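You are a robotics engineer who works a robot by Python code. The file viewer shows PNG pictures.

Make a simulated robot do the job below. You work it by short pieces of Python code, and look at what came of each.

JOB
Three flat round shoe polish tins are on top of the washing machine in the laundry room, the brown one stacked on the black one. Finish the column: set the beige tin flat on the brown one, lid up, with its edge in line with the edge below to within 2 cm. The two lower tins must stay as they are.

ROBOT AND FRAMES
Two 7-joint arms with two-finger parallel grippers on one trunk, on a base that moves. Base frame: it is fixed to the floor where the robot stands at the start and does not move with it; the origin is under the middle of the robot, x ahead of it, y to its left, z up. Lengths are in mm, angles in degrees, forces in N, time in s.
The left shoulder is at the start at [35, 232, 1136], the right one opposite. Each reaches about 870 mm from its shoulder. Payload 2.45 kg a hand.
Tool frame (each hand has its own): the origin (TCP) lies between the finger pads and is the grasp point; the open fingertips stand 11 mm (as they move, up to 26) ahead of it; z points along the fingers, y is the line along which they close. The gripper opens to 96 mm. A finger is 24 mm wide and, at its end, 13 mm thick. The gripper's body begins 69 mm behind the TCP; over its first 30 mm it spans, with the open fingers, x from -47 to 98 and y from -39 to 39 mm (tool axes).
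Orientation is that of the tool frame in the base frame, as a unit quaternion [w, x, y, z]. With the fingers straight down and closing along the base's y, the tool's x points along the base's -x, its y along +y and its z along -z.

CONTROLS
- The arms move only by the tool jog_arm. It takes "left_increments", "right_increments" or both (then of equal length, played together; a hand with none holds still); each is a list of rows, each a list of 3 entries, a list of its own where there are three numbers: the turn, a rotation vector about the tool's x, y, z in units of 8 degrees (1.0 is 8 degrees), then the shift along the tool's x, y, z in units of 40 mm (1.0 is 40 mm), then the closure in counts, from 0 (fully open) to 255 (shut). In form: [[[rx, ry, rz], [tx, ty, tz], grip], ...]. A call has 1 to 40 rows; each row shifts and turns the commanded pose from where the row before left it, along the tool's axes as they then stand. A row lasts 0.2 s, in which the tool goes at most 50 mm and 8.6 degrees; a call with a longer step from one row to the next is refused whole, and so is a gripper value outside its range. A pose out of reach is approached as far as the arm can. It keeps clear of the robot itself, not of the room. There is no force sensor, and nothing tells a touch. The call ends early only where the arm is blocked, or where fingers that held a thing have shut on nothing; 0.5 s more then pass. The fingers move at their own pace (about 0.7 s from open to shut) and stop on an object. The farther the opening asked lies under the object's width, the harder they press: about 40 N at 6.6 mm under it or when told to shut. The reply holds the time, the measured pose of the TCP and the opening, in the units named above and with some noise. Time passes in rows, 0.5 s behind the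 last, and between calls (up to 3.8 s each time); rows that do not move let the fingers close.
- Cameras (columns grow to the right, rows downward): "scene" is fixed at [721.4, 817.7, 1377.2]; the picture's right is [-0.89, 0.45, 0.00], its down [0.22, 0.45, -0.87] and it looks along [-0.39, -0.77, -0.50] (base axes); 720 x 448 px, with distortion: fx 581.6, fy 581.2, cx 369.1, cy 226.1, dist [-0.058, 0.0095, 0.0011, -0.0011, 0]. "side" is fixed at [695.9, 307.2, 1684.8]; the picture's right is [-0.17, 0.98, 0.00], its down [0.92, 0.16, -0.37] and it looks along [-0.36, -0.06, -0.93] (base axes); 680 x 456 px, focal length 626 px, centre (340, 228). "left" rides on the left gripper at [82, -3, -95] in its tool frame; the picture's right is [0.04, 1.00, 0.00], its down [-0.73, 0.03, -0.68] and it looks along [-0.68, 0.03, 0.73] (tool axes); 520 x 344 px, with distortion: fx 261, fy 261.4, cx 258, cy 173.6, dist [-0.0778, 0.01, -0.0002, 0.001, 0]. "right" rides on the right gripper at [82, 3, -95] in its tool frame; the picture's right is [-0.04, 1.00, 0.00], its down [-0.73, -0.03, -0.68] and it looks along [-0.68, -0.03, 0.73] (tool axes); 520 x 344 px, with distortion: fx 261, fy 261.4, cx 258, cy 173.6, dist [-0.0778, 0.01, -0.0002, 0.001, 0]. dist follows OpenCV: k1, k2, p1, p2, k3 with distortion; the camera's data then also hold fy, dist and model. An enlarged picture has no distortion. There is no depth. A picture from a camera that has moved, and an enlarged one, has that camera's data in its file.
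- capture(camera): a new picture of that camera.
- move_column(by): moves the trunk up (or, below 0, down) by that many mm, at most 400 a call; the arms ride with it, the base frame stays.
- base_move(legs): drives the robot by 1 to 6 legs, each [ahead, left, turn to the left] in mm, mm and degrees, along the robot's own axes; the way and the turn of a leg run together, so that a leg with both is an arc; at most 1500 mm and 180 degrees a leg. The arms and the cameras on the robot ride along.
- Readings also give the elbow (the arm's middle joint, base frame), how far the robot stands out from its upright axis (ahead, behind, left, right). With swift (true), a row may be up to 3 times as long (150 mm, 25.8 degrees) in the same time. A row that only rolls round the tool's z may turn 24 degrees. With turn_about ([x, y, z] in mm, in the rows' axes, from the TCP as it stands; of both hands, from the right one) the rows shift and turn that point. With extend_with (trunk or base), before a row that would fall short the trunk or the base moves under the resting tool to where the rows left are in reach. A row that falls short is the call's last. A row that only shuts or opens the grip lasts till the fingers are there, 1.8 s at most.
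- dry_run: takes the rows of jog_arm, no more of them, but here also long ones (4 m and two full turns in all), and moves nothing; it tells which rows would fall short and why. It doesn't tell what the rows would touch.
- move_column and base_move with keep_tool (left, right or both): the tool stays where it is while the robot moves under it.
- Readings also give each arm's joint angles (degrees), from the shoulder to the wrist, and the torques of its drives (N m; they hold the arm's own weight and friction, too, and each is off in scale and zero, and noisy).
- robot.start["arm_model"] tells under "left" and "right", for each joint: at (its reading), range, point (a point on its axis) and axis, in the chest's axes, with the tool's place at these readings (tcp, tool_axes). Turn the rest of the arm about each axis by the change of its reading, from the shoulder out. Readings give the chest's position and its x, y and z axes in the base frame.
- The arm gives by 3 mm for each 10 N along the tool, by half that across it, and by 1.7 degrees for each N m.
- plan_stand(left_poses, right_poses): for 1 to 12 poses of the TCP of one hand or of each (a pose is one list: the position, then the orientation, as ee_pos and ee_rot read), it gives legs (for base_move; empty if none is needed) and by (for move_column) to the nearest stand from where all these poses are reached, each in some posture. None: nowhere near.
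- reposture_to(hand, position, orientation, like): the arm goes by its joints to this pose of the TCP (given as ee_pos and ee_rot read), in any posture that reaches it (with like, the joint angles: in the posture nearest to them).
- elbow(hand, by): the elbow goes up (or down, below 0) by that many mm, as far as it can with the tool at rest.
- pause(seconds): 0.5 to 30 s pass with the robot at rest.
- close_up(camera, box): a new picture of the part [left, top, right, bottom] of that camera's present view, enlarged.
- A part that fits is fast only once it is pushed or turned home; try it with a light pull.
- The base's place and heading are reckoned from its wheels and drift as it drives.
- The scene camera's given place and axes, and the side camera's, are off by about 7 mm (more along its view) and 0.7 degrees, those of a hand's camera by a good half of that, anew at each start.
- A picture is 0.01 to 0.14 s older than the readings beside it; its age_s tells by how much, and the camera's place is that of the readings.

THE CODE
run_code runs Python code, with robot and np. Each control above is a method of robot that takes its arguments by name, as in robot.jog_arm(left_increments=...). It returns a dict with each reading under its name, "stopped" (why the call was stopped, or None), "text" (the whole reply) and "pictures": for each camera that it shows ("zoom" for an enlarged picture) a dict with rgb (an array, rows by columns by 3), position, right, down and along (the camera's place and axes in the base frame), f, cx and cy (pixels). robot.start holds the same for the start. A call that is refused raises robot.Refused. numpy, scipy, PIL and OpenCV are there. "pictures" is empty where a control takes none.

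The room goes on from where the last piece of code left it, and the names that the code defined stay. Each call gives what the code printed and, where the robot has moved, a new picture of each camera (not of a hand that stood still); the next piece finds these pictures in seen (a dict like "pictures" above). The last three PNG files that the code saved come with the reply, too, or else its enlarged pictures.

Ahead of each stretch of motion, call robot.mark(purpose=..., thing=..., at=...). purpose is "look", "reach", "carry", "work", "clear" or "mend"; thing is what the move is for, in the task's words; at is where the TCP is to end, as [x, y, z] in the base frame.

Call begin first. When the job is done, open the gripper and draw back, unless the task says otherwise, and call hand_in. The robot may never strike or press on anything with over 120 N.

Request:
begin()

```text
The code runs in /workdir/runs/start0.
time: 0.0
left_ee_pos: [403.3, 481.2, 1069.6]
left_ee_rot: [0.001, 0.0, 1.0, 0.001]
left_finger_gap: 96.0
left_joint angles: [87.9, 79.3, -58.1, 102.5, 94.5, -115.4, 23.9]
left_joint torques: [10.82, 1.12, 7.31, 0.26, -0.08, -0.08, -0.01]
left_elbow: [127.3, 563.7, 1144.4]
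right_ee_pos: [450.9, 41.1, 1087.1]
right_ee_rot: [0.0, 0.0, 1.0, 0.0]
right_finger_gap: 96.1
right_joint angles: [95.9, 6.2, -64.8, 88.1, 90.9, -115.3, 82.5]
right_joint torques: [19.03, 0.99, 8.6, 0.84, -0.05, -0.13, -0.15]
right_elbow: [378.6, -242.3, 1161.0]
trunk travel left (down, up): [-305.0, 262.0]
robot x, y, heading: [-1.8, -2.1, 0.2]
stands out: [498.0, 275.0, 636.0, 308.0]
chest position: [18.8, 4.1, 1136.1]
chest axes: [[0.9971, -0.0002, -0.076], [0.0, 1.0, -0.0032], [0.076, 0.0031, 0.9971]]
at 0 s; pictures: scene, right, left, side
```

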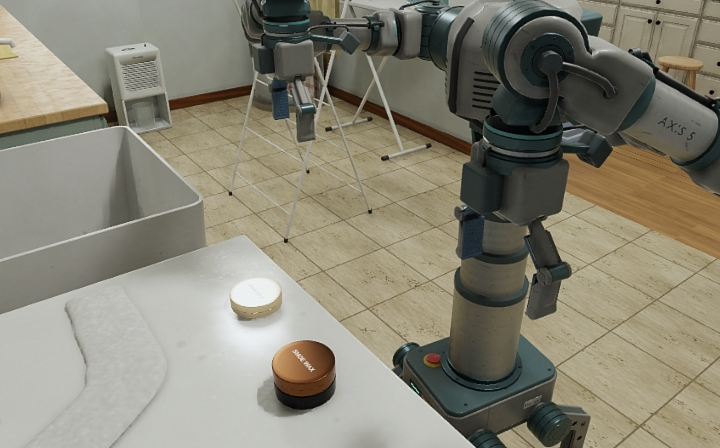

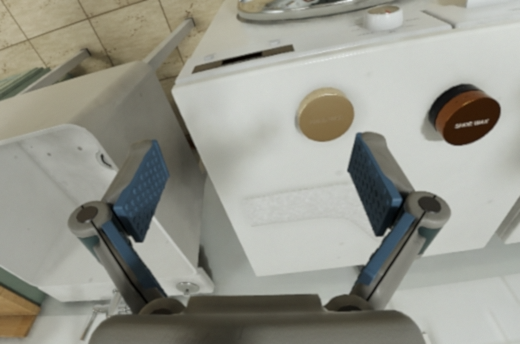

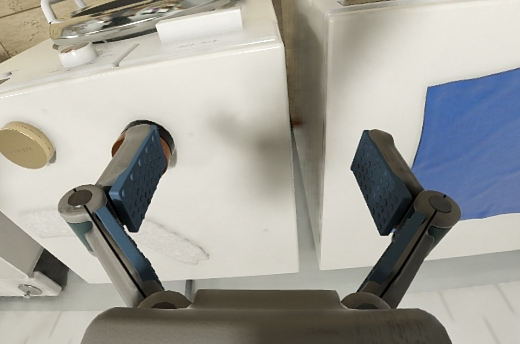

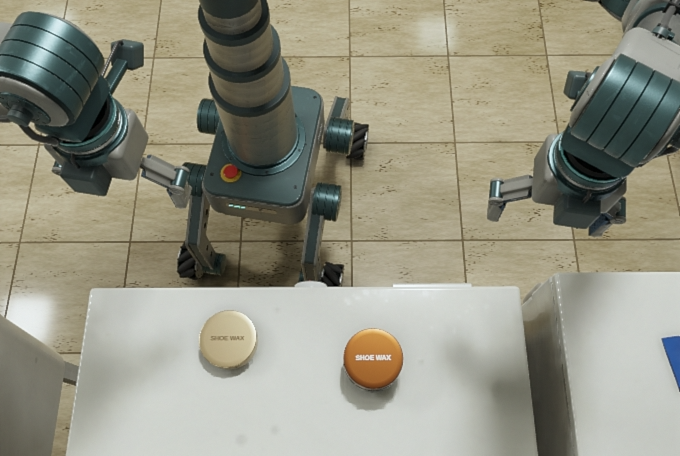

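```python
import cv2
from PIL import Image
S=robot.start
print(S.keys())
for k,p in S['pictures'].items():
    print(k,{a:(b if a!='rgb' else b.shape) for a,b in p.items()})
z={}
z['scene']=robot.close_up(camera='scene',box=[200,260,380,420])['pictures']['zoom']
z['side']=robot.close_up(camera='side',box=[185,280,425,420])['pictures']['zoom']
z['right']=robot.close_up(camera='right',box=[280,60,520,170])['pictures']['zoom']
for k,p in z.items():
    print(k,{a:(b if a!='rgb' else b.shape) for a,b in p.items()})
    Image.fromarray(p['rgb']).save(f'z_{k}.png')
```

```text
dict_keys(['stopped', 'text', 'time', 'left_ee_pos', 'left_ee_rot', 'left_finger_gap', 'left_joint angles', 'left_joint torques', 'left_elbow', 'right_ee_pos', 'right_ee_rot', 'right_finger_gap', 'right_joint angles', 'right_joint torques', 'right_elbow', 'trunk travel left (down, up)', 'robot x, y, heading', 'stands out', 'chest position', 'chest axes', 'pictures', 'arm_model'])
scene {'position': array([ 721.4,  817.7, 1377.2]), 'right': array([-0.8942,  0.4476,  0.    ]), 'down': array([ 0.2238,  0.447 , -0.8661]), 'along': array([-0.3877, -0.7745, -0.4999]), 'f': 581.6, 'cx': 369.1, 'cy': 226.1, 'fy': 581.2, 'dist': array([-0.058 ,  0.0095,  0.0011, -0.0011,  0.    ]), 'model': 'radial', 'age_s': 0.139, 'rgb': (448, 720, 3)}
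right {'position': array([ 368.6,   44. , 1182. ]), 'right': array([ 0.0404,  0.9992, -0.0014]), 'down': array([ 0.7332, -0.0286,  0.6795]), 'along': array([ 0.6789, -0.0285, -0.7337]), 'f': 261.0, 'cx': 258.0, 'cy': 173.6, 'fy': 261.4, 'dist': array([-0.0778,  0.01  , -0.0002,  0.001 ,  0.    ]), 'model': 'radial', 'age_s': 0.116, 'rgb': (344, 520, 3)}
left {'position': array([ 321.2,  476.3, 1166.7]), 'right': array([-4.010e-02,  9.992e-01,  9.000e-04]), 'down': array([0.7344, 0.0289, 0.6781]), 'along': array([ 0.6776,  0.0279, -0.735 ]), 'f': 261.0, 'cx': 258.0, 'cy': 173.6, 'fy': 261.4, 'dist': array([-0.0778,  0.01  , -0.0002,  0.001 ,  0.    ]), 'model': 'radial', 'age_s': 0.131, 'rgb': (344, 520, 3)}
side {'position': array([ 695.9,  307.2, 1684.8]), 'right': array([-0.1724,  0.985 ,  0.    ]), 'down': array([ 0.9157,  0.1603, -0.3684]), 'along': array([-0.3629, -0.0635, -0.9297]), 'f': 626.4, 'cx': 340.0, 'cy': 228.0, 'age_s': 0.117, 'rgb': (456, 680, 3)}
scene {'position': array([ 721.4,  817.7, 1377.2]), 'right': array([-0.8942,  0.4476,  0.    ]), 'down': array([ 0.2238,  0.447 , -0.8661]), 'along': array([-0.3877, -0.7745, -0.4999]), 'f': 1616.6, 'cx': 581.8, 'cy': -94.4, 'age_s': 0.139, 'rgb': (450, 720, 3)}
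side {'position': array([ 695.9,  307.2, 1684.8]), 'right': array([-0.1724,  0.985 ,  0.    ]), 'down': array([ 0.9157,  0.1603, -0.3684]), 'along': array([-0.3629, -0.0635, -0.9297]), 'f': 1774.9, 'cx': 439.2, 'cy': -117.7, 'age_s': 0.117, 'rgb': (456, 680, 3)}
right {'position': array([ 368.6,   44. , 1182. ]), 'right': array([ 0.0404,  0.9992, -0.0014]), 'down': array([ 0.7332, -0.0286,  0.6795]), 'along': array([ 0.6789, -0.0285, -0.7337]), 'f': 512.1, 'cx': -43.3, 'cy': 298.8, 'age_s': 0.116, 'rgb': (347, 520, 3)}
at 0 s; pictures: z_scene.png, z_side.png, z_right.png
```

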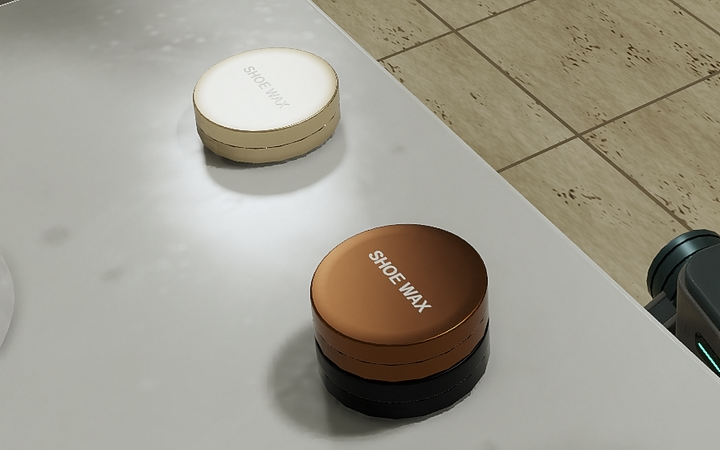

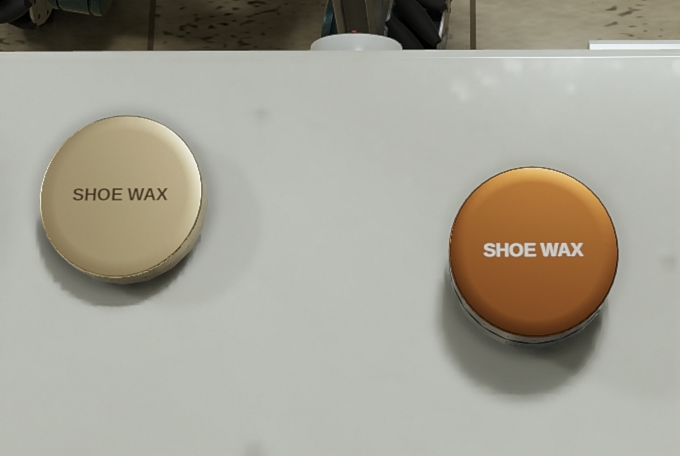

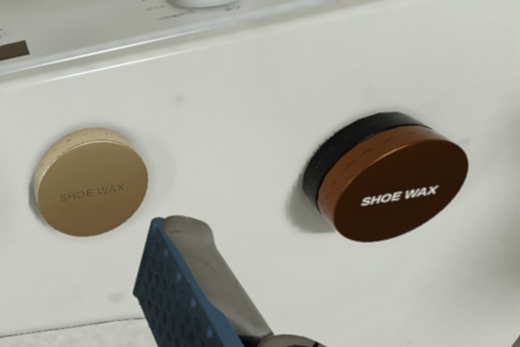

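```python
def ray(p,u,v):
    if 'dist' in p:
        K=np.array([[p['f'],0,p['cx']],[0,p.get('fy',p['f']),p['cy']],[0,0,1]])
        x,y=cv2.undistortPoints(np.array([[[u,v]]],float),K,np.array(p['dist']))[0,0]
    else:
        x,y=(u-p['cx'])/p['f'],(v-p['cy'])/p['f']
    d=p['right']*x+p['down']*y+p['along']
    return np.array(p['position']),d/np.linalg.norm(d)
def proj(p,X):
    X=np.atleast_2d(X)-p['position']
    c=np.stack([X@p['right'],X@p['down'],X@p['along']],1)
    if 'dist' in p:
        K=np.array([[p['f'],0,p['cx']],[0,p.get('fy',p['f']),p['cy']],[0,0,1]])
        return cv2.projectPoints(c,np.zeros(3),np.zeros(3),K,np.array(p['dist']))[0][:,0]
    return np.stack([c[:,0]/c[:,2]*p['f']+p['cx'],c[:,1]/c[:,2]*p['f']+p['cy']],1)
def tri(rs):
    A=sum(np.eye(3)-np.outer(d,d) for o,d in rs); b=sum((np.eye(3)-np.outer(d,d))@o for o,d in rs)
    X=np.linalg.solve(A,b)
    return X.round(1),[round(float(np.linalg.norm(np.cross(X-o,d))),1) for o,d in rs]
def onz(p,u,v,zz):
    o,d=ray(p,u,v); return o+d*(zz-o[2])/d[2]
be=[ray(z['scene'],266,88),ray(z['side'],120,195),ray(z['right'],92,192)]
br=[ray(z['scene'],399,283),ray(z['side'],533,250),ray(z['right'],400,195)]
for n,r in (('beige',be),('brown',br)):
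    print(n,tri(r),tri(r[:2]),tri(r[1:]),tri([r[0],r[2]]))
zz={}
zz['sb']=robot.close_up(camera='scene',box=[206,267,306,329])['pictures']['zoom']
zz['sc']=robot.close_up(camera='scene',box=[240,335,370,415])['pictures']['zoom']
zz['l']=robot.close_up(camera='left',box=[0,90,200,220])['pictures']['zoom']
for k,p in zz.items():
    Image.fromarray(p['rgb']).save(f'zz_{k}.png')
```

```text
beige (array([559.4, 131.2, 870.8]), [3.1, 3.8, 1.4]) (array([560. , 133.7, 873.6]), [3.1, 3.1]) (array([557.6, 131.5, 871.4]), [2.3, 2.3]) (array([561.2, 129.7, 869.7]), [1.1, 1.1])
brown (array([556.1, 322.8, 894. ]), [4.2, 3.8, 0.9]) (array([556.9, 323.7, 896.2]), [3.9, 3.9]) (array([553.9, 323.2, 894.2]), [1.7, 1.7]) (array([557.9, 322.1, 893.2]), [2.3, 2.3])
at 0 s; pictures: zz_sb.png, zz_sc.png, zz_l.png
```

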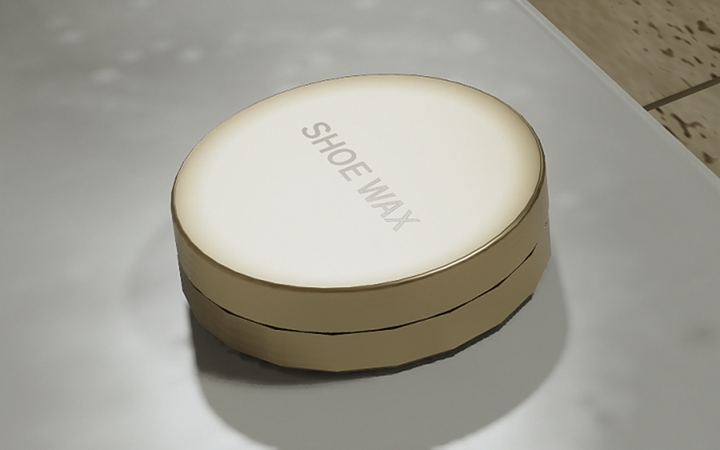

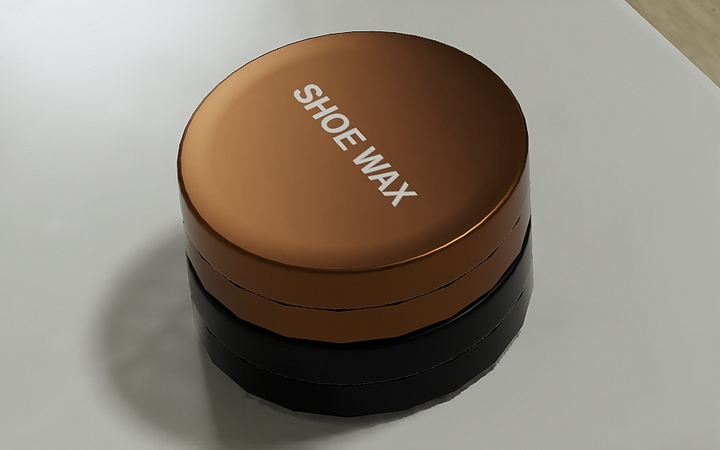

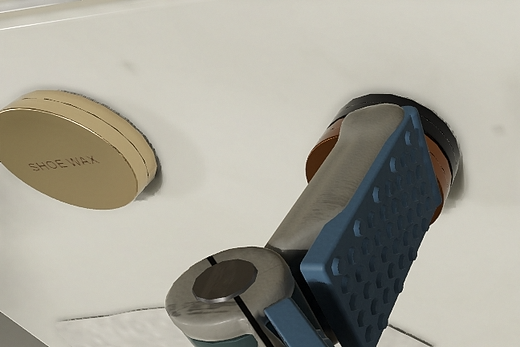

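```python
from scipy.optimize import least_squares
print('beige 4',tri(be+[ray(zz['l'],65,163)]), tri([be[2],ray(zz['l'],65,163)]))
def circ(p,pts,zv):
    P=np.array([onz(p,u,v,zv)[:2] for u,v in pts])
    r=least_squares(lambda c:np.linalg.norm(P-c[:2],axis=1)-c[2],[*P.mean(0),38])
    return r.x.round(1),np.abs(r.fun).max().round(2)
print(circ(z['side'],[(40,200),(126,115),(202,190),(115,277)],870))
print(circ(z['side'],[(449,251),(533,166),(618,251),(533,336)],893))
cb=circ(zz['sb'],[(171,200),(390,74),(546,168),(325,289),(470,252),(220,266)],870);print(cb)
cc=circ(zz['sc'],[(178,165),(360,31),(529,140),(340,268),(460,228),(230,243)],893);print(cc)
# bottom rim height
def rimz(p,u,v,c,r):
    o,d=ray(p,u,v)
    a=d[:2]@d[:2];b=2*(o[:2]-c)@d[:2];cc_=(o[:2]-c)@(o[:2]-c)-r*r
    t=(-b-np.sqrt(b*b-4*a*cc_))/2/a
    return (o+t*d).round(1)
print([rimz(zz['sb'],*q,cb[0][:2],cb[0][2]) for q in [(370,287),(372,331),(374,370)]])
print([rimz(zz['sc'],*q,cc[0][:2],cc[0][2]) for q in [(355,268),(357,309),(358,342),(359,384),(360,415)]])
from scipy.spatial.transform import Rotation as R
def Rq(q): return R.from_quat([q[1],q[2],q[3],q[0]])
def qR(r):
    q=r.as_quat();return [q[3],q[0],q[1],q[2]]
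R0=Rq([0,0,1,0])
for yaw in (0,15,30,45):
    q=qR(R.from_euler('z',yaw,degrees=True)*R0)
    print(yaw,robot.plan_stand(right_poses=[[559,131,865]+q,[556,323,910]+q,[556,323,1000]+q])['text'])
q=qR(R0)
print(robot.plan_stand(left_poses=[[559,131,865]+q,[556,323,910]+q,[556,323,1000]+q])['text'])
print(S['arm_model'])
```

```text
beige 4 (array([558.9, 130.6, 872. ]), [3.6, 3.9, 1.1, 2.6]) (array([557.7, 129. , 873.8]), [0.2, 0.2])
(array([555.9, 133.6,  37.4]), np.float64(0.14))
(array([552.2, 324.5,  37.5]), np.float64(0.0))
(array([562.1, 128.5,  37.1]), np.float64(0.95))
(array([559.5, 319.1,  36.9]), np.float64(1.35))
[array([570.8, 164.6, 869.9]), array([571.4, 164.4, 859. ]), array([571.9, 164.3, 849.3])]
[array([572.1, 353.8, 892.9]), array([572.3, 353.7, 881.3]), array([572.7, 353.6, 871.8]), array([573.1, 353.4, 859.5]), array([573.4, 353.3, 850.3])]
0 legs: [[75.0, 300.0, 0.0]]
by: 0.0
15 legs: [[75.0, 300.0, 0.0]]
by: 0.0
30 legs: [[75.0, 300.0, 0.0]]
by: 0.0
45 legs: [[75.0, 300.0, 0.0]]
by: 0.0
legs: []
by: 0.0
{'left': {'at': [87.94, 79.27, -58.05, 102.47, 94.49, -115.37, 23.89], 'range': [[-66.0, 170.0], [-23.0, 147.0], [-147.0, 147.0], [2.0, 144.0], [-164.0, 164.0], [-115.0, 115.0], [-172.0, 172.0]], 'point': [[15.4, 157.8, 1.5], [15.4, 228.8, 1.7], [34.5, 330.0, 1.4], [105.0, 561.2, 16.0], [196.2, 552.0, 69.0], [366.4, 472.8, 174.6], [370.8, 473.1, 119.8]], 'axis': [[0.0002, -1.0, -0.0031], [0.0319, -0.0031, 0.9995], [-0.1859, -0.9826, 0.0029], [0.4926, -0.0957, -0.865], [-0.79, 0.3678, -0.4905], [-0.4025, -0.9147, -0.0376], [-0.0794, -0.006, 0.9968]], 'slides': [False, False, False, False, False, False, False], 'tcp': [382.8, 474.0, -31.3], 'tool_axes': [[-0.9968, -0.0008, -0.0794], [-0.0013, 1.0, 0.0059], [0.0794, 0.006, -0.9968]]}, 'right': {'at': [95.94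, 6.23, -64.8, 88.11, 90.92, -115.3, 82.45], 'range': [[-66.0, 170.0], [-23.0, 147.0], [-147.0, 147.0], [2.0, 144.0], [-164.0, 164.0], [-115.0, 115.0], [-172.0, 172.0]], 'point': [[15.5, -165.0, 0.5], [15.5, -236.0, 0.3], [117.2, -247.2, 11.2], [356.3, -246.0, 50.1], [394.8, -159.5, 97.5], [412.9, 33.1, 192.3], [417.3, 33.4, 137.5]], 'axis': [[0.0002, -1.0, -0.0031], [0.1074, 0.0032, -0.9942], [0.9884, -0.1087, 0.1064], [-0.143, -0.4262, 0.8933], [0.0842, 0.894, 0.44], [0.9883, -0.1313, 0.0777], [0.079, 0.0051, -0.9969]], 'slides': [False, False, False, False, False, False, False], 'tcp': [429.3, 34.1, -13.7], 'tool_axes': [[-0.9969, 0.0, -0.079], [-0.0004, 1.0, 0.0051], [0.079, 0.0051, -0.9969]]}}
at 0 s; pictures: scene, side
```

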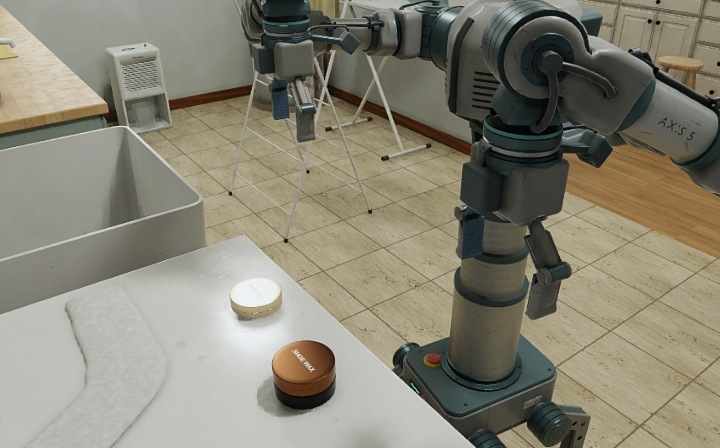

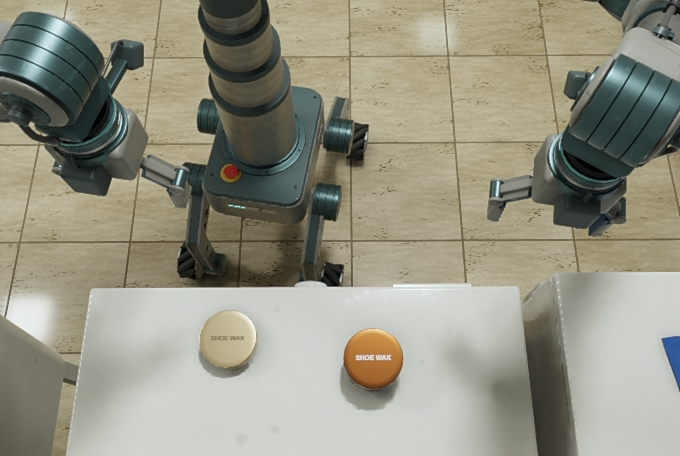

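```python
from scipy.spatial.transform import Slerp
def Ryaw(a): return R.from_euler('z',a,degrees=True)*R0
def rows_from(p0,r0,poses,grip):
    rows=[];p=np.array(p0,float);r=r0
    for pp,rr in poses:
        rows.append([((r.inv()*rr).as_rotvec(degrees=True)/8).tolist(),(r.inv().apply(np.array(pp)-p)/40).tolist(),grip])
        p=np.array(pp,float);r=rr
    return rows
def bez(ctrl,r0,r1,n,ease=0.7):
    from math import comb
    C=np.array(ctrl,float);m=len(C)-1
    t=np.linspace(0,1,400)
    P=sum(comb(m,i)*((1-t)**(m-i)*t**i)[:,None]*C[i] for i in range(m+1))
    s=np.r_[0,np.cumsum(np.linalg.norm(np.diff(P,axis=0),axis=1))];s/=s[-1]
    u=np.arange(1,n+1)/n;u=ease*(3*u**2-2*u**3)+(1-ease)*u;u=np.clip(u,0,1)
    sl=Slerp([0,1],R.concatenate([r0,r1]))
    return [(np.array([np.interp(a,s,P[:,k]) for k in range(3)]),sl(a)) for a in u]
p0=np.array(S['left_ee_pos']);r0=Rq(S['left_ee_rot'])
for yaw in (0,-20,-35,-50):
    r1=Ryaw(yaw)
    A=bez([p0,[540,260,1010],[558,130,935]],r0,r1,13)
    B=bez([[558,130,935],[558,130,873]],r1,r1,4)
    C=bez([[558,130,873],[558,130,965],[556,230,955],[555,322,940]],r1,r1,10)
    D=bez([[555,322,940],[555,322,915]],r1,r1,2)
    E=bez([[555,322,915],[555,322,1010],[500,380,1040]],r1,r1,6)
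    print(yaw,robot.dry_run(left_increments=rows_from(p0,r0,A+B+C+D+E,0))['text'])
```

```text
0 every row is in reach
-20 every row is in reach
-35 every row is in reach
-50 every row is in reach
at 0 s; pictures: scene, side
```

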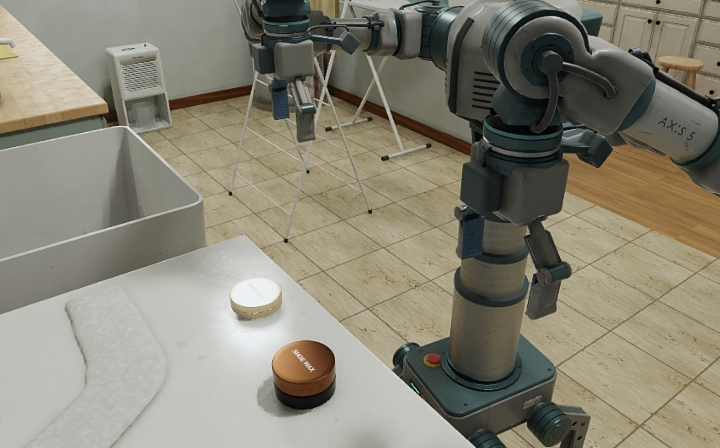

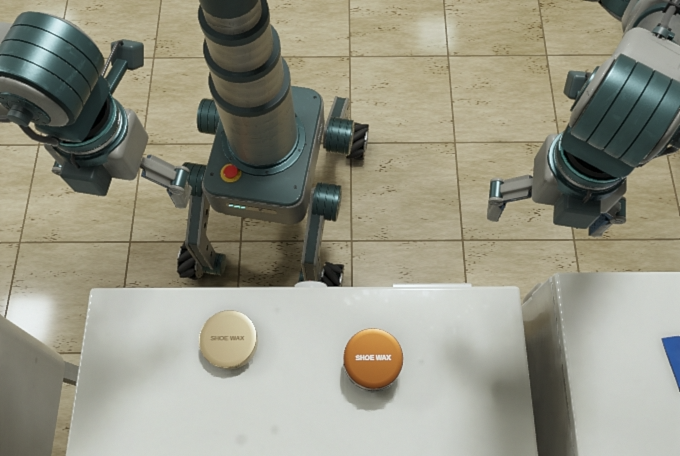

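```python
M=S['arm_model']['left'];CA=np.array(S['chest axes']).T;CP=np.array(S['chest position'])
def fk(q):
    Rm=np.eye(3);t=np.zeros(3);pts=[];axs=[]
    for i in range(7):
        p=np.array(M['point'][i]);a=np.array(M['axis'][i])
        pts.append(CP+CA@(Rm@p+t));axs.append(CA@Rm@a)
        Ri=R.from_rotvec(a*np.radians(q[i]-M['at'][i])).as_matrix()
        t=Rm@(p-Ri@p)+t;Rm=Rm@Ri
    return CP+CA@(Rm@np.array(M['tcp'])+t),R.from_matrix(CA@Rm@np.array(M['tool_axes']).T),np.array(pts),np.array(axs)
q=np.array(M['at'])
r1=Ryaw(-25)
path=bez([p0,[540,260,1010],[558,130,930]],r0,r1,13)+bez([[558,130,930],[558,130,873]],r1,r1,3)
F=np.array([[463,102,1076],[466,116,1120],[470,80,1156],[498,66,1170]])
for pp,rr in path:
    q0=q.copy()
    def res(x):
        a,b,_,_=fk(x);return np.r_[a-pp,(b.inv()*rr).as_rotvec()*300,(x-q0)*0.02]
    q=least_squares(res,q0).x
    _,_,P,Ax=fk(q)
    seg=P[3]+np.linspace(0,1,50)[:,None]*(P[5]-P[3])
    print(pp.round(),P[3].round(),P[5].round(),[round(np.linalg.norm(seg-f,axis=1).min()) for f in F])
```

```text
[ 411.  469. 1066.] [ 137.  562. 1140.] [ 410.  469. 1273.] [420, 389, 410, 425]
[ 422.  450. 1061.] [ 152.  557. 1137.] [ 422.  450. 1268.] [399, 368, 389, 403]
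[ 437.  425. 1054.] [ 172.  549. 1134.] [ 437.  425. 1260.] [372, 340, 362, 375]
[ 454.  395. 1044.] [ 196.  537. 1129.] [ 454.  395. 1251.] [341, 308, 329, 341]
[ 472.  361. 1034.] [ 222.  521. 1124.] [ 472.  361. 1240.] [307, 273, 294, 305]
[ 490.  326. 1021.] [ 249.  502. 1119.] [ 490.  326. 1228.] [272, 237, 257, 266]
[ 508.  289. 1007.] [ 274.  480. 1113.] [ 507.  289. 1214.] [237, 201, 220, 227]
[523. 253. 993.] [ 296.  456. 1107.] [ 523.  253. 1199.] [204, 168, 186, 191]
[536. 219. 977.] [ 314.  431. 1101.] [ 536.  219. 1184.] [175, 139, 156, 158]
[545. 188. 962.] [ 328.  408. 1095.] [ 545.  188. 1169.] [150, 117, 132, 131]
[552. 162. 949.] [ 338.  388. 1089.] [ 552.  162. 1155.] [129, 98, 116, 111]
[556. 142. 937.] [ 345.  373. 1085.] [ 556.  142. 1144.] [113, 86, 107, 99]
[558. 130. 930.] [ 349.  363. 1082.] [ 558.  130. 1137.] [104, 78, 102, 94]
[558. 130. 914.] [ 347.  364. 1074.] [ 558.  130. 1121.] [97, 78, 106, 101]
[558. 130. 889.] [ 344.  364. 1062.] [ 558.  130. 1096.] [90, 83, 117, 115]
[558. 130. 873.] [ 343.  363. 1055.] [ 558.  130. 1080.] [89, 89, 126, 126]
at 0 s; pictures: none, as the robot has not moved
```

```python
r1=Ryaw(-25)
A=bez([p0,[540,260,1010],[558,130,925]],r0,r1,13)
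pr=np.array(S['right_ee_pos']);rr0=Rq(S['right_ee_rot'])
Bq=bez([pr,pr+[0,-70,-5]],rr0,rr0,13)
L=rows_from(p0,r0,A,0);Rr=rows_from(pr,rr0,Bq,0)
print(max(np.linalg.norm(r[1])*40 for r in L))
d=robot.dry_run(left_increments=L,right_increments=Rr)['text'];print(d)
if 'every row is in reach' in d:
    robot.mark(purpose='reach',thing='beige tin',at=[558,130,873])
    o=robot.jog_arm(left_increments=L,right_increments=Rr);print(o['text'])
```

```text
42.95848064280769
every row is in reach
time: 3.9
left_ee_pos: [557.2, 128.7, 926.3]
left_ee_rot: [-0.001, 0.214, 0.977, -0.004]
left_finger_gap: 96.0
left_joint angles: [86.2, 28.6, -78.0, 85.3, 82.3, -97.2, 30.6]
left_joint torques: [19.89, -0.25, 7.57, 1.19, -0.03, -0.1, -0.05]
left_elbow: [348.7, 370.1, 1097.1]
right_ee_pos: [449.4, -30.6, 1082.7]
right_ee_rot: [-0.001, 0.0, 1.0, 0.0]
right_finger_gap: 96.1
right_joint angles: [107.5, 21.0, -80.5, 97.3, 104.3, -102.3, 78.9]
right_joint torques: [18.94, 0.41, 9.0, -1.41, 0.12, -0.2, -0.24]
right_elbow: [356.9, -326.4, 1216.8]
left joints allow a turn about the tool's z of: [200.0, -140.0]
right joints allow a turn about the tool's z of: [130.0, -250.0]
trunk travel left (down, up): [-305.0, 262.0]
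robot x, y, heading: [-1.8, -2.1, 0.2]
stands out: [609.0, 275.0, 446.0, 392.0]
chest position: [20.9, 0.3, 1138.0]
chest axes: [[0.9971, -0.0001, -0.0765], [0.0, 1.0, -0.0006], [0.0765, 0.0006, 0.9971]]
at 4 s; pictures: scene, right, left, side
```

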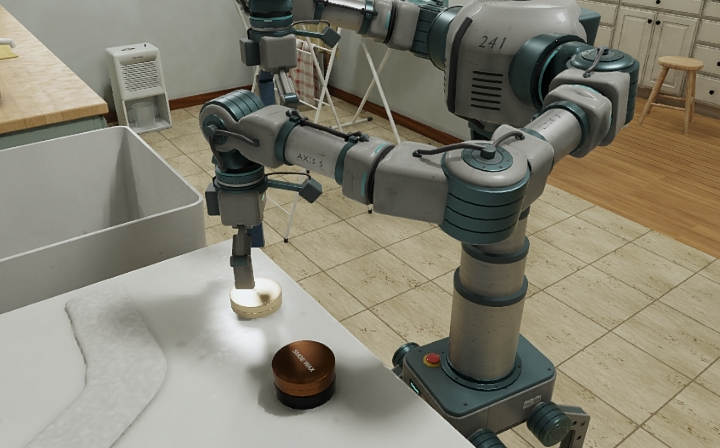

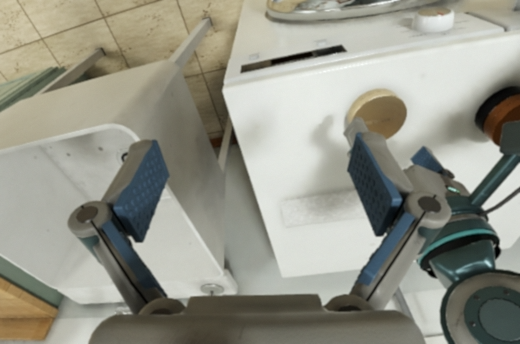

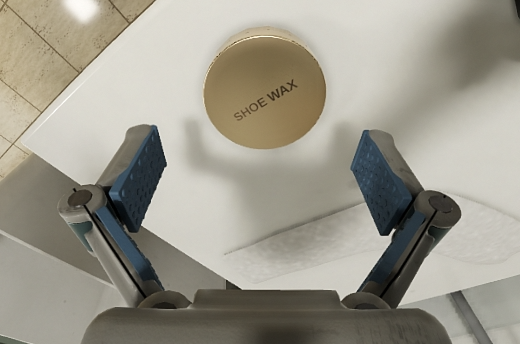

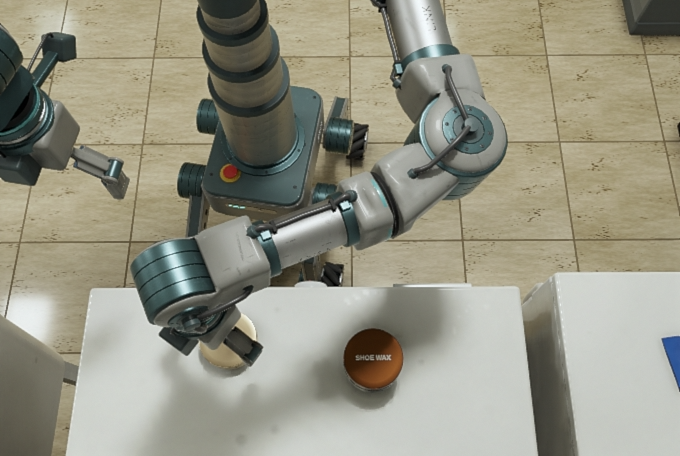

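```python
pl=seen['left']
h=robot.close_up(camera='left',box=[165,20,365,155])['pictures']['zoom']
Image.fromarray(h['rgb']).resize((h['rgb'].shape[1]*2,h['rgb'].shape[0]*2),Image.BICUBIC).save('h.png')
h2=robot.close_up(camera='left',box=[90,100,430,250])['pictures']['zoom']
Image.fromarray(h2['rgb']).resize((h2['rgb'].shape[1]*2,h2['rgb'].shape[0]*2),Image.BICUBIC).save('h2.png')
h3=robot.close_up(camera='scene',box=[170,210,340,325])['pictures']['zoom']
Image.fromarray(h3['rgb']).save('h3.png')
for zv in (868,872,876):
    print(zv,circ(pl,[(204,92),(265,36),(326,92),(265,149)],zv))
print(tri([ray(pl,266,100),ray(zz['l'],65,163),be[2]]))
```

```text
868 (array([554.5, 132.6,  38.9]), np.float64(0.05))
872 (array([552.6, 133.3,  37.9]), np.float64(0.05))
876 (array([550.7, 134. ,  36.8]), np.float64(0.04))
(array([555.4, 131.3, 873.9]), [4.5, 2.0, 3.0])
at 4 s; pictures: h.png, h2.png, h3.png
```

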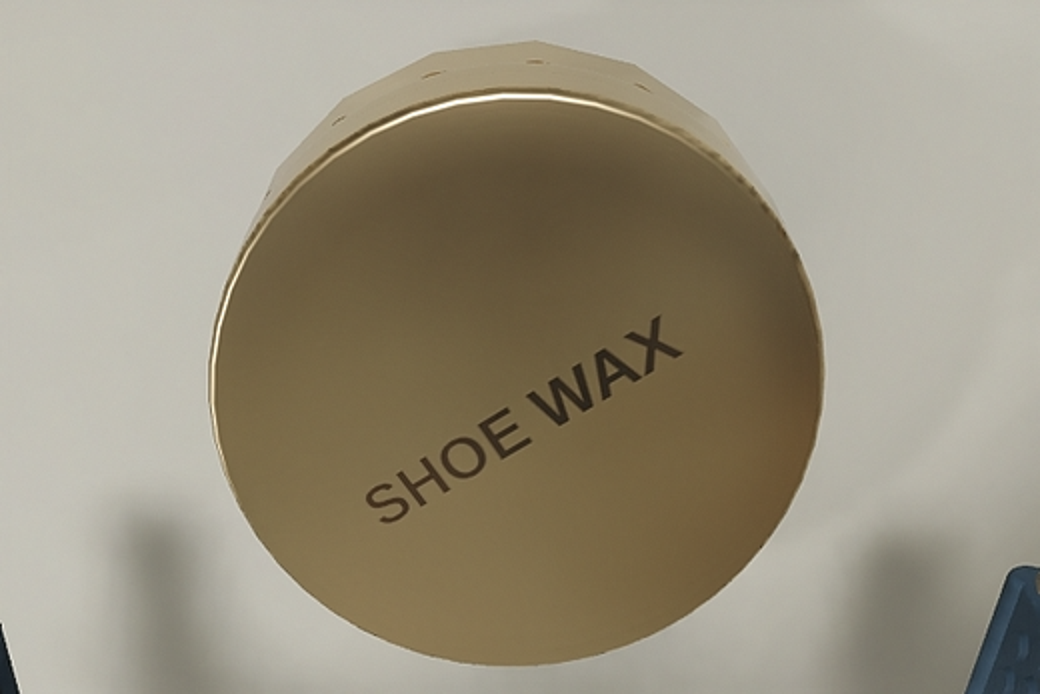

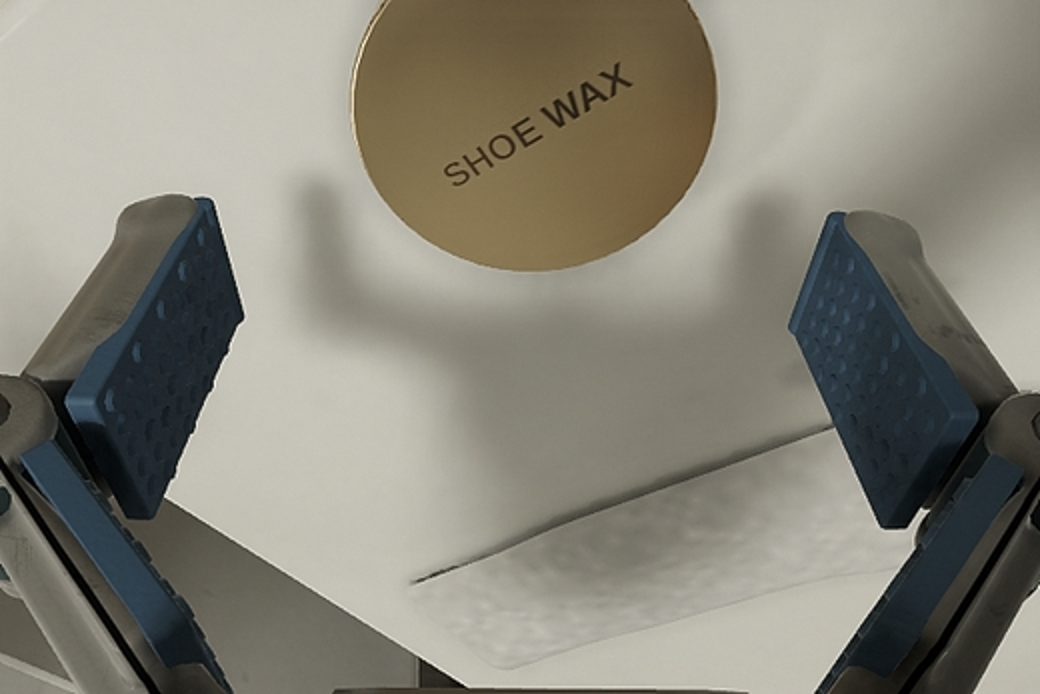

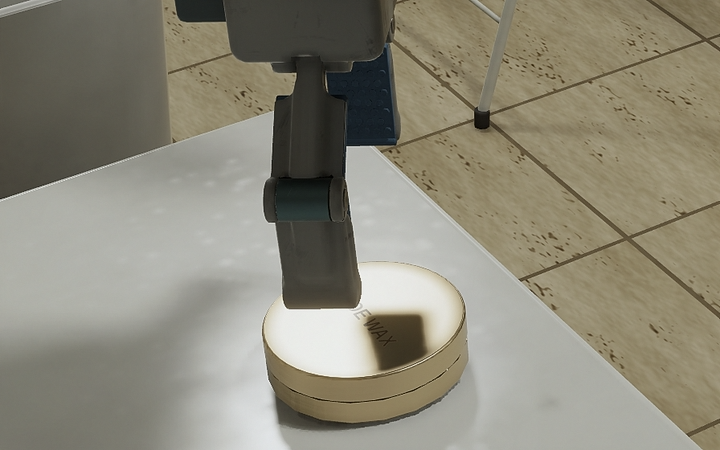

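```python
pc=np.array(o['left_ee_pos']);rc=Rq(o['left_ee_rot'])
T=np.array([[11,-48,11],[-11,-48,11],[11,48,11],[-11,48,11]])
W=pc+rc.apply(T)
print('left',(proj(h2,W)*2).round())
for u,v in [(212,198),(243,318),(829,212),(790,329)]:
    oo,dd=ray(h2,u/2,v/2);oo=rc.inv().apply(oo-pc);dd=rc.inv().apply(dd)
    print((oo+dd*(11-oo[2])/dd[2]).round(1))
print('scene',proj(h3,W).round(),proj(h3,pc+rc.apply([[12,61,11],[-12,61,11]])).round())
print('scene near finger',onz(h3,321,308,pc[2]-11),pc+rc.apply([0,61,11]))
print('scene far finger corner',onz(h3,396,144,pc[2]-11),W[0])
h4=robot.close_up(camera='side',box=[170,295,300,382])['pictures']['zoom']
im=h4['rgb'].copy()
for u,v in proj(h4,pc+rc.apply([[12,61,11],[-12,61,11],[-12,48,11],[12,48,11]])): cv2.circle(im,(int(u),int(v)),3,(255,0,0),-1)
Image.fromarray(im).save('h4.png')
for zv in (870,872,874,876):
    print(zv,circ(h,np.array([(208,385),(530,88),(825,370),(510,666),(300,590),(740,575)])/2,zv))
```

```text
left [[232. 214.]
 [258. 315.]
 [812. 232.]
 [776. 330.]]
[ 13.9 -50.6  11. ]
[-11.8 -50.9  11. ]
[15.  49.6 11. ]
[-10.7  50.5  11. ]
scene [[411. 143.]
 [353. 144.]
 [378. 291.]
 [315. 292.]] [[376. 313.]
 [306. 315.]]
scene near finger [587.94442638 178.25163441 915.3       ] [582.65799537 184.03160659 914.7976618 ]
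scene far finger corner [532.13838665  87.15654667 915.3       ] [527.1026353   89.6134396  915.69861167]
870 (array([553.4, 132.6,  39. ]), np.float64(0.3))
872 (array([552.5, 132.9,  38.5]), np.float64(0.29))
874 (array([551.5, 133.3,  38. ]), np.float64(0.29))
876 (array([550.6, 133.6,  37.5]), np.float64(0.29))
at 4 s; pictures: h4.png
```

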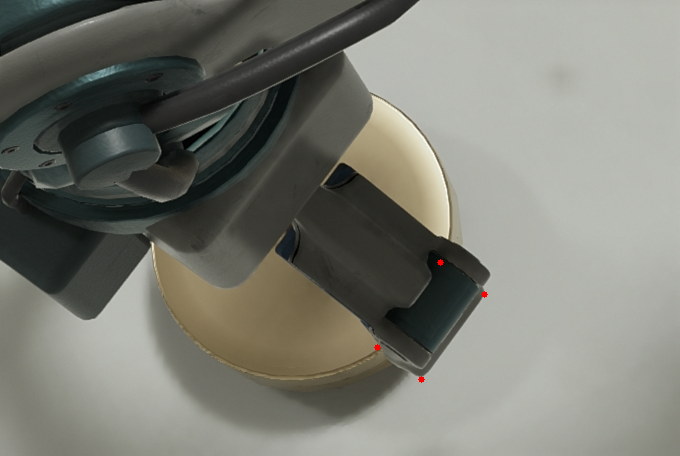

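```python
G=np.array([556,132,873.])
robot.mark(purpose='reach',thing='beige tin',at=G.tolist())
L=rows_from(pc,rc,bez([pc,[556,132,905],G],rc,r1,4),0)+[[[0,0,0],[0,0,0],255]]
o=robot.jog_arm(left_increments=L);print(o['text'])
g=robot.close_up(camera='scene',box=[185,235,335,335])['pictures']['zoom']
Image.fromarray(g['rgb']).save('g.png')
```

```text
time: 6.0
left_ee_pos: [556.7, 132.3, 874.5]
left_ee_rot: [-0.001, 0.219, 0.976, 0.002]
left_finger_gap: 75.3
left_joint angles: [81.7, 28.7, -79.8, 84.7, 78.3, -93.3, 29.4]
left_joint torques: [19.86, 0.57, 7.86, 1.59, -0.07, -0.09, -0.1]
left_elbow: [343.9, 370.5, 1074.1]
right_ee_pos: [449.4, -30.4, 1082.2]
right_ee_rot: [-0.001, 0.0, 1.0, 0.0]
right_finger_gap: 96.1
right_joint angles: [107.5, 21.0, -80.5, 97.3, 104.3, -102.3, 78.9]
right_joint torques: [18.76, 0.65, 9.09, -0.55, -0.11, -0.14, -0.15]
right_elbow: [356.9, -326.4, 1216.8]
left joints allow a turn about the tool's z of: [200.0, -150.0]
trunk travel left (down, up): [-305.0, 262.0]
robot x, y, heading: [-1.8, -2.1, 0.2]
stands out: [609.0, 275.0, 445.0, 392.0]
chest position: [21.1, 0.3, 1137.9]
chest axes: [[0.9971, 0.0, -0.0768], [0.0, 1.0, -0.0006], [0.0768, 0.0006, 0.9971]]
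at 6 s; pictures: scene, left, side, g.png
```

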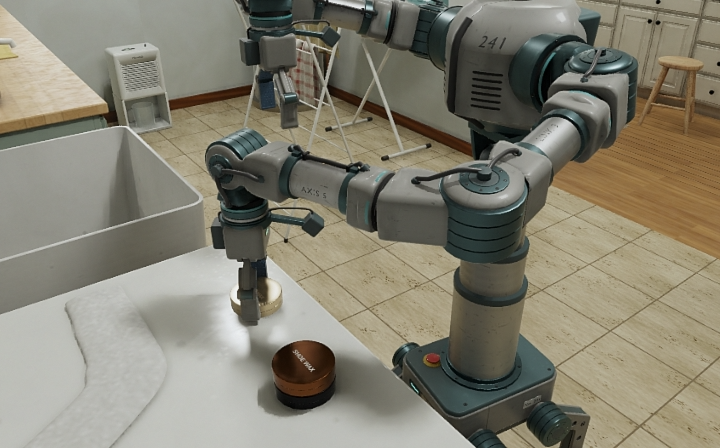

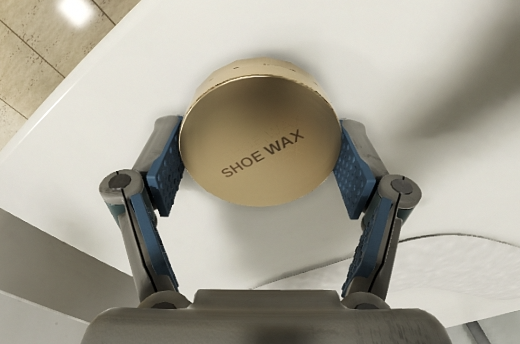

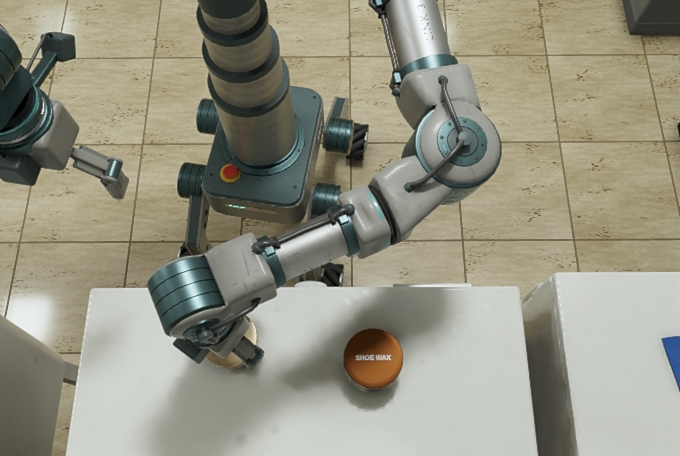

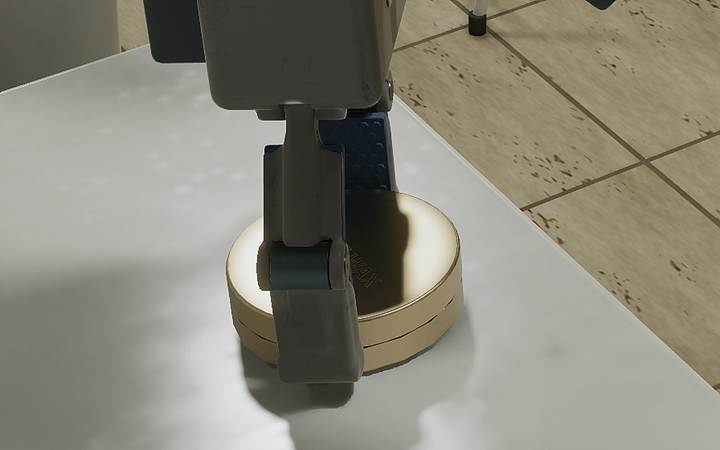

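```python
pg=np.array(o['left_ee_pos']);rg=Rq(o['left_ee_rot']);pic_g=seen['left']
P=pg+[-3.2,191,43]
robot.mark(purpose='carry',thing='beige tin',at=P.tolist())
path=bez([pg,pg+[0,0,90],P+[0,-50,45],P+[0,0,18]],rg,rg,10)
print([p.round().tolist() for p,_ in path])
o=robot.jog_arm(left_increments=rows_from(pg,rg,path,255));print(o['text'])
g=robot.close_up(camera='scene',box=[225,310,385,415])['pictures']['zoom']
Image.fromarray(g['rgb']).save('g.png')
g2=robot.close_up(camera='side',box=[310,320,440,407])['pictures']['zoom']
Image.fromarray(g2['rgb']).save('g2.png')
g3=robot.close_up(camera='left',box=[110,20,410,220])['pictures']['zoom']
Image.fromarray(g3['rgb']).resize((1040,g3['rgb'].shape[0]*2),Image.BICUBIC).save('g3.png')
```

```text
[[557.0, 133.0, 886.0], [557.0, 139.0, 905.0], [556.0, 154.0, 925.0], [556.0, 179.0, 940.0], [555.0, 209.0, 949.0], [555.0, 240.0, 952.0], [554.0, 269.0, 950.0], [554.0, 294.0, 946.0], [554.0, 313.0, 940.0], [554.0, 323.0, 936.0]]
time: 9.1
left_ee_pos: [552.4, 323.7, 936.6]
left_ee_rot: [-0.001, 0.219, 0.976, 0.002]
left_finger_gap: 75.3
left_joint angles: [85.0, 50.5, -74.7, 87.3, 83.2, -98.1, 10.3]
left_joint torques: [17.82, 1.03, 7.7, 1.16, -0.15, -0.18, -0.02]
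left_elbow: [273.8, 476.8, 1107.4]
right_ee_pos: [450.9, -30.6, 1082.5]
right_ee_rot: [-0.001, 0.0, 1.0, 0.0]
right_finger_gap: 96.1
right_joint angles: [107.5, 21.1, -80.5, 97.3, 104.3, -102.3, 78.8]
right_joint torques: [17.74, -0.1, 9.06, -0.62, -0.01, -0.08, -0.09]
right_elbow: [357.0, -326.2, 1218.1]
left joints allow a turn about the tool's z of: [180.0, -160.0]
trunk travel left (down, up): [-305.0, 262.0]
robot x, y, heading: [-1.8, -2.1, 0.2]
stands out: [605.0, 275.0, 555.0, 391.0]
chest position: [20.8, 2.5, 1137.3]
chest axes: [[0.9971, -0.0001, -0.0766], [0.0, 1.0, -0.0017], [0.0766, 0.0017, 0.9971]]
at 9 s; pictures: scene, left, side, g.png, g2.png, g3.png
```

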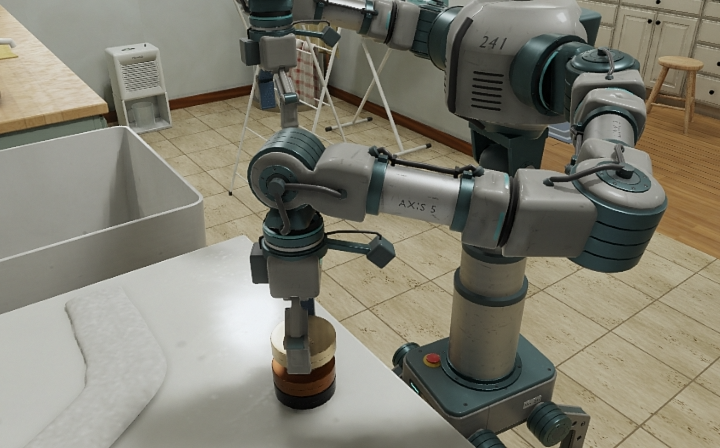

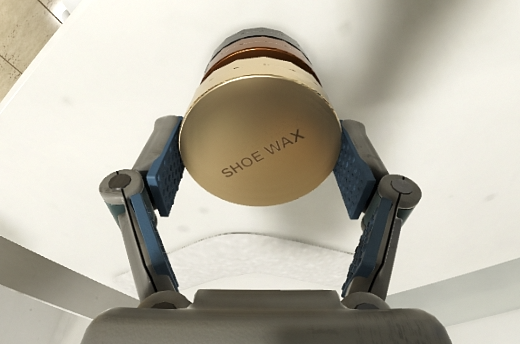

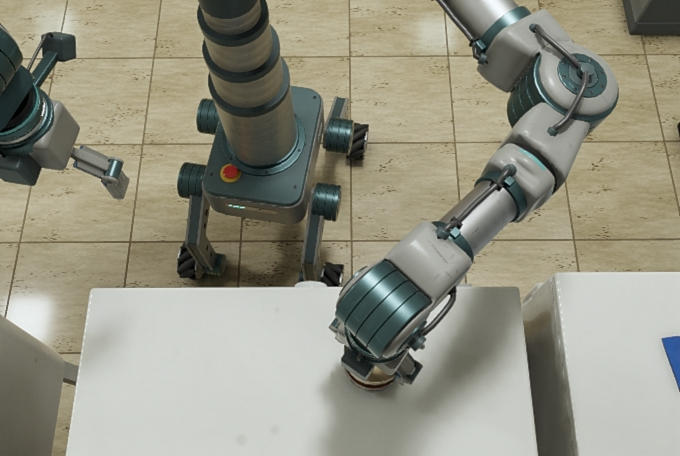

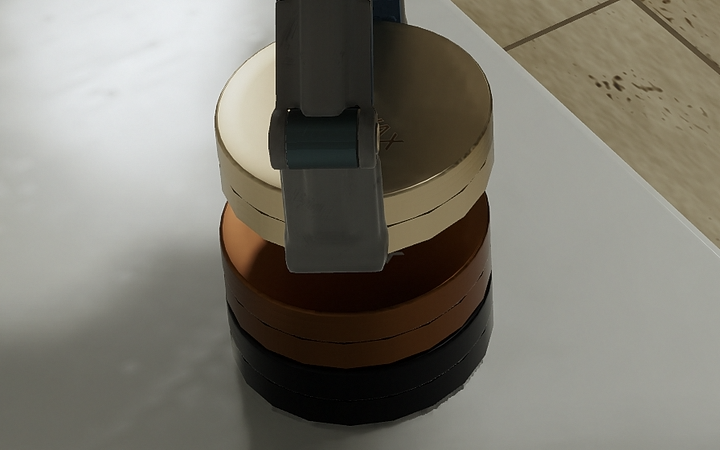

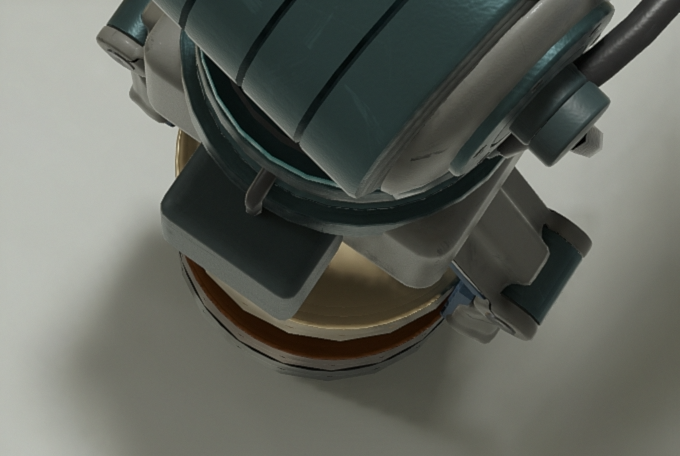

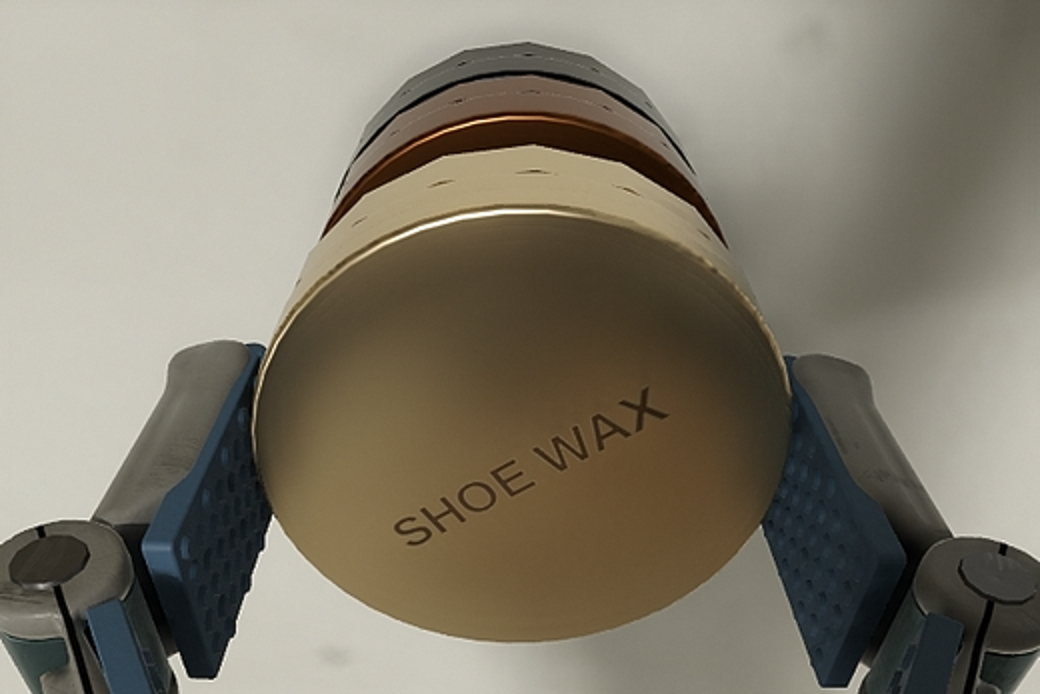

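```python
for zv in (930,932,934,936):
    print('scene beige',zv,circ(g,[(215,122),(250,57),(420,28),(493,105),(440,171),(250,177)],zv))
print('scene brown',circ(g,[(220,228),(491,215),(340,314),(440,286),(260,295)],893),cc)
zt=875.5+62
b=circ(g3,np.array([(250,432),(535,204),(795,440),(520,642),(340,266),(720,272)])/2,zt);print('hand beige',b)
print([rimz(g3,u/2,v/2,b[0][:2],b[0][2]) for u,v in [(535,204),(533,171),(531,144),(529,113),(528,91),(528,74),(527,55),(527,42)]])
for zv in (895,897,899):
    pts=np.array([onz(g3,u/2,v/2,zv)[:2] for u,v in [(529,113),(400,153),(650,153),(335,215),(718,222)]])
    print(zv,least_squares(lambda c:np.linalg.norm(pts-c,axis=1)-b[0][2],b[0][:2]).x.round(1))
print([rimz(g,u,v,cc[0][:2],37.3) for u,v in [(400,190),(400,222),(400,249),(400,305),(400,335),(400,360),(400,416)]])
```

```text
scene beige 930 (array([556.6, 316.9,  37.5]), np.float64(0.91))
scene beige 932 (array([557.4, 319.1,  37.3]), np.float64(0.91))
scene beige 934 (array([558.1, 321.4,  37.1]), np.float64(0.9))
scene beige 936 (array([558.8, 323.6,  36.9]), np.float64(0.9))
scene brown (array([559.2, 319.3,  37.9]), np.float64(0.42)) (array([559.5, 319.1,  36.9]), np.float64(1.35))
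hand beige (array([545.6, 326.2,  37.3]), np.float64(0.23))
[array([511.7, 341.8, 937.1]), array([511.7, 341.8, 926.9]), array([511.7, 341.7, 917.4]), array([511.7, 341.7, 904.7]), array([511.7, 341.8, 894.3]), array([511.8, 341.9, 885.2]), array([511.8, 341.9, 874. ]), array([511.8, 342.1, 865.4])]
895 [548.5 325.7]
897 [548.1 325.8]
899 [547.6 326. ]
[array([558.6, 356.4, 932.4]), array([559.2, 356.4, 921.5]), array([559.6, 356.4, 912.1]), array([560.6, 356.4, 892.3]), array([561.2, 356.4, 881.4]), array([561.6, 356.3, 872.1]), array([562.7, 356.3, 851. ])]
at 9 s; pictures: none, as the robot has not moved
```

```python
pc=np.array(o['left_ee_pos']);rc=Rq(o['left_ee_rot'])
P=pc+[2,-0.5,-20]
robot.mark(purpose='carry',thing='beige tin',at=P.tolist())
path=[(pc+[1.2,-0.3,-8],rc),(pc+[2,-0.5,-16],rc),(P,rc)]
o=robot.jog_arm(left_increments=rows_from(pc,rc,path,255));print(o['text'])
g=robot.close_up(camera='scene',box=[225,310,385,415])['pictures']['zoom']
Image.fromarray(g['rgb']).save('g.png')
```

```text
time: 10.1
left_ee_pos: [552.9, 322.6, 919.6]
left_ee_rot: [-0.001, 0.219, 0.976, 0.004]
left_finger_gap: 75.3
left_joint angles: [84.3, 50.3, -76.6, 86.8, 82.8, -95.6, 10.1]
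left_joint torques: [16.96, 1.96, 7.04, 1.8, -0.04, 0.07, -0.08]
left_elbow: [275.3, 479.2, 1102.5]
right_ee_pos: [450.4, -30.7, 1082.7]
right_ee_rot: [-0.001, 0.0, 1.0, 0.0]
right_finger_gap: 96.1
right_joint angles: [107.5, 21.1, -80.5, 97.3, 104.3, -102.3, 78.8]
right_joint torques: [19.2, 0.32, 8.96, -1.53, -0.18, -0.24, -0.21]
right_elbow: [357.0, -326.2, 1218.1]
left joints allow a turn about the tool's z of: [180.0, -160.0]
trunk travel left (down, up): [-305.0, 262.0]
robot x, y, heading: [-1.8, -2.1, 0.2]
stands out: [606.0, 275.0, 553.0, 391.0]
chest position: [19.6, 0.6, 1136.9]
chest axes: [[0.9971, -0.0001, -0.0761], [0.0, 1.0, -0.0015], [0.0761, 0.0015, 0.9971]]
at 10 s; pictures: scene, left, side, g.png
```

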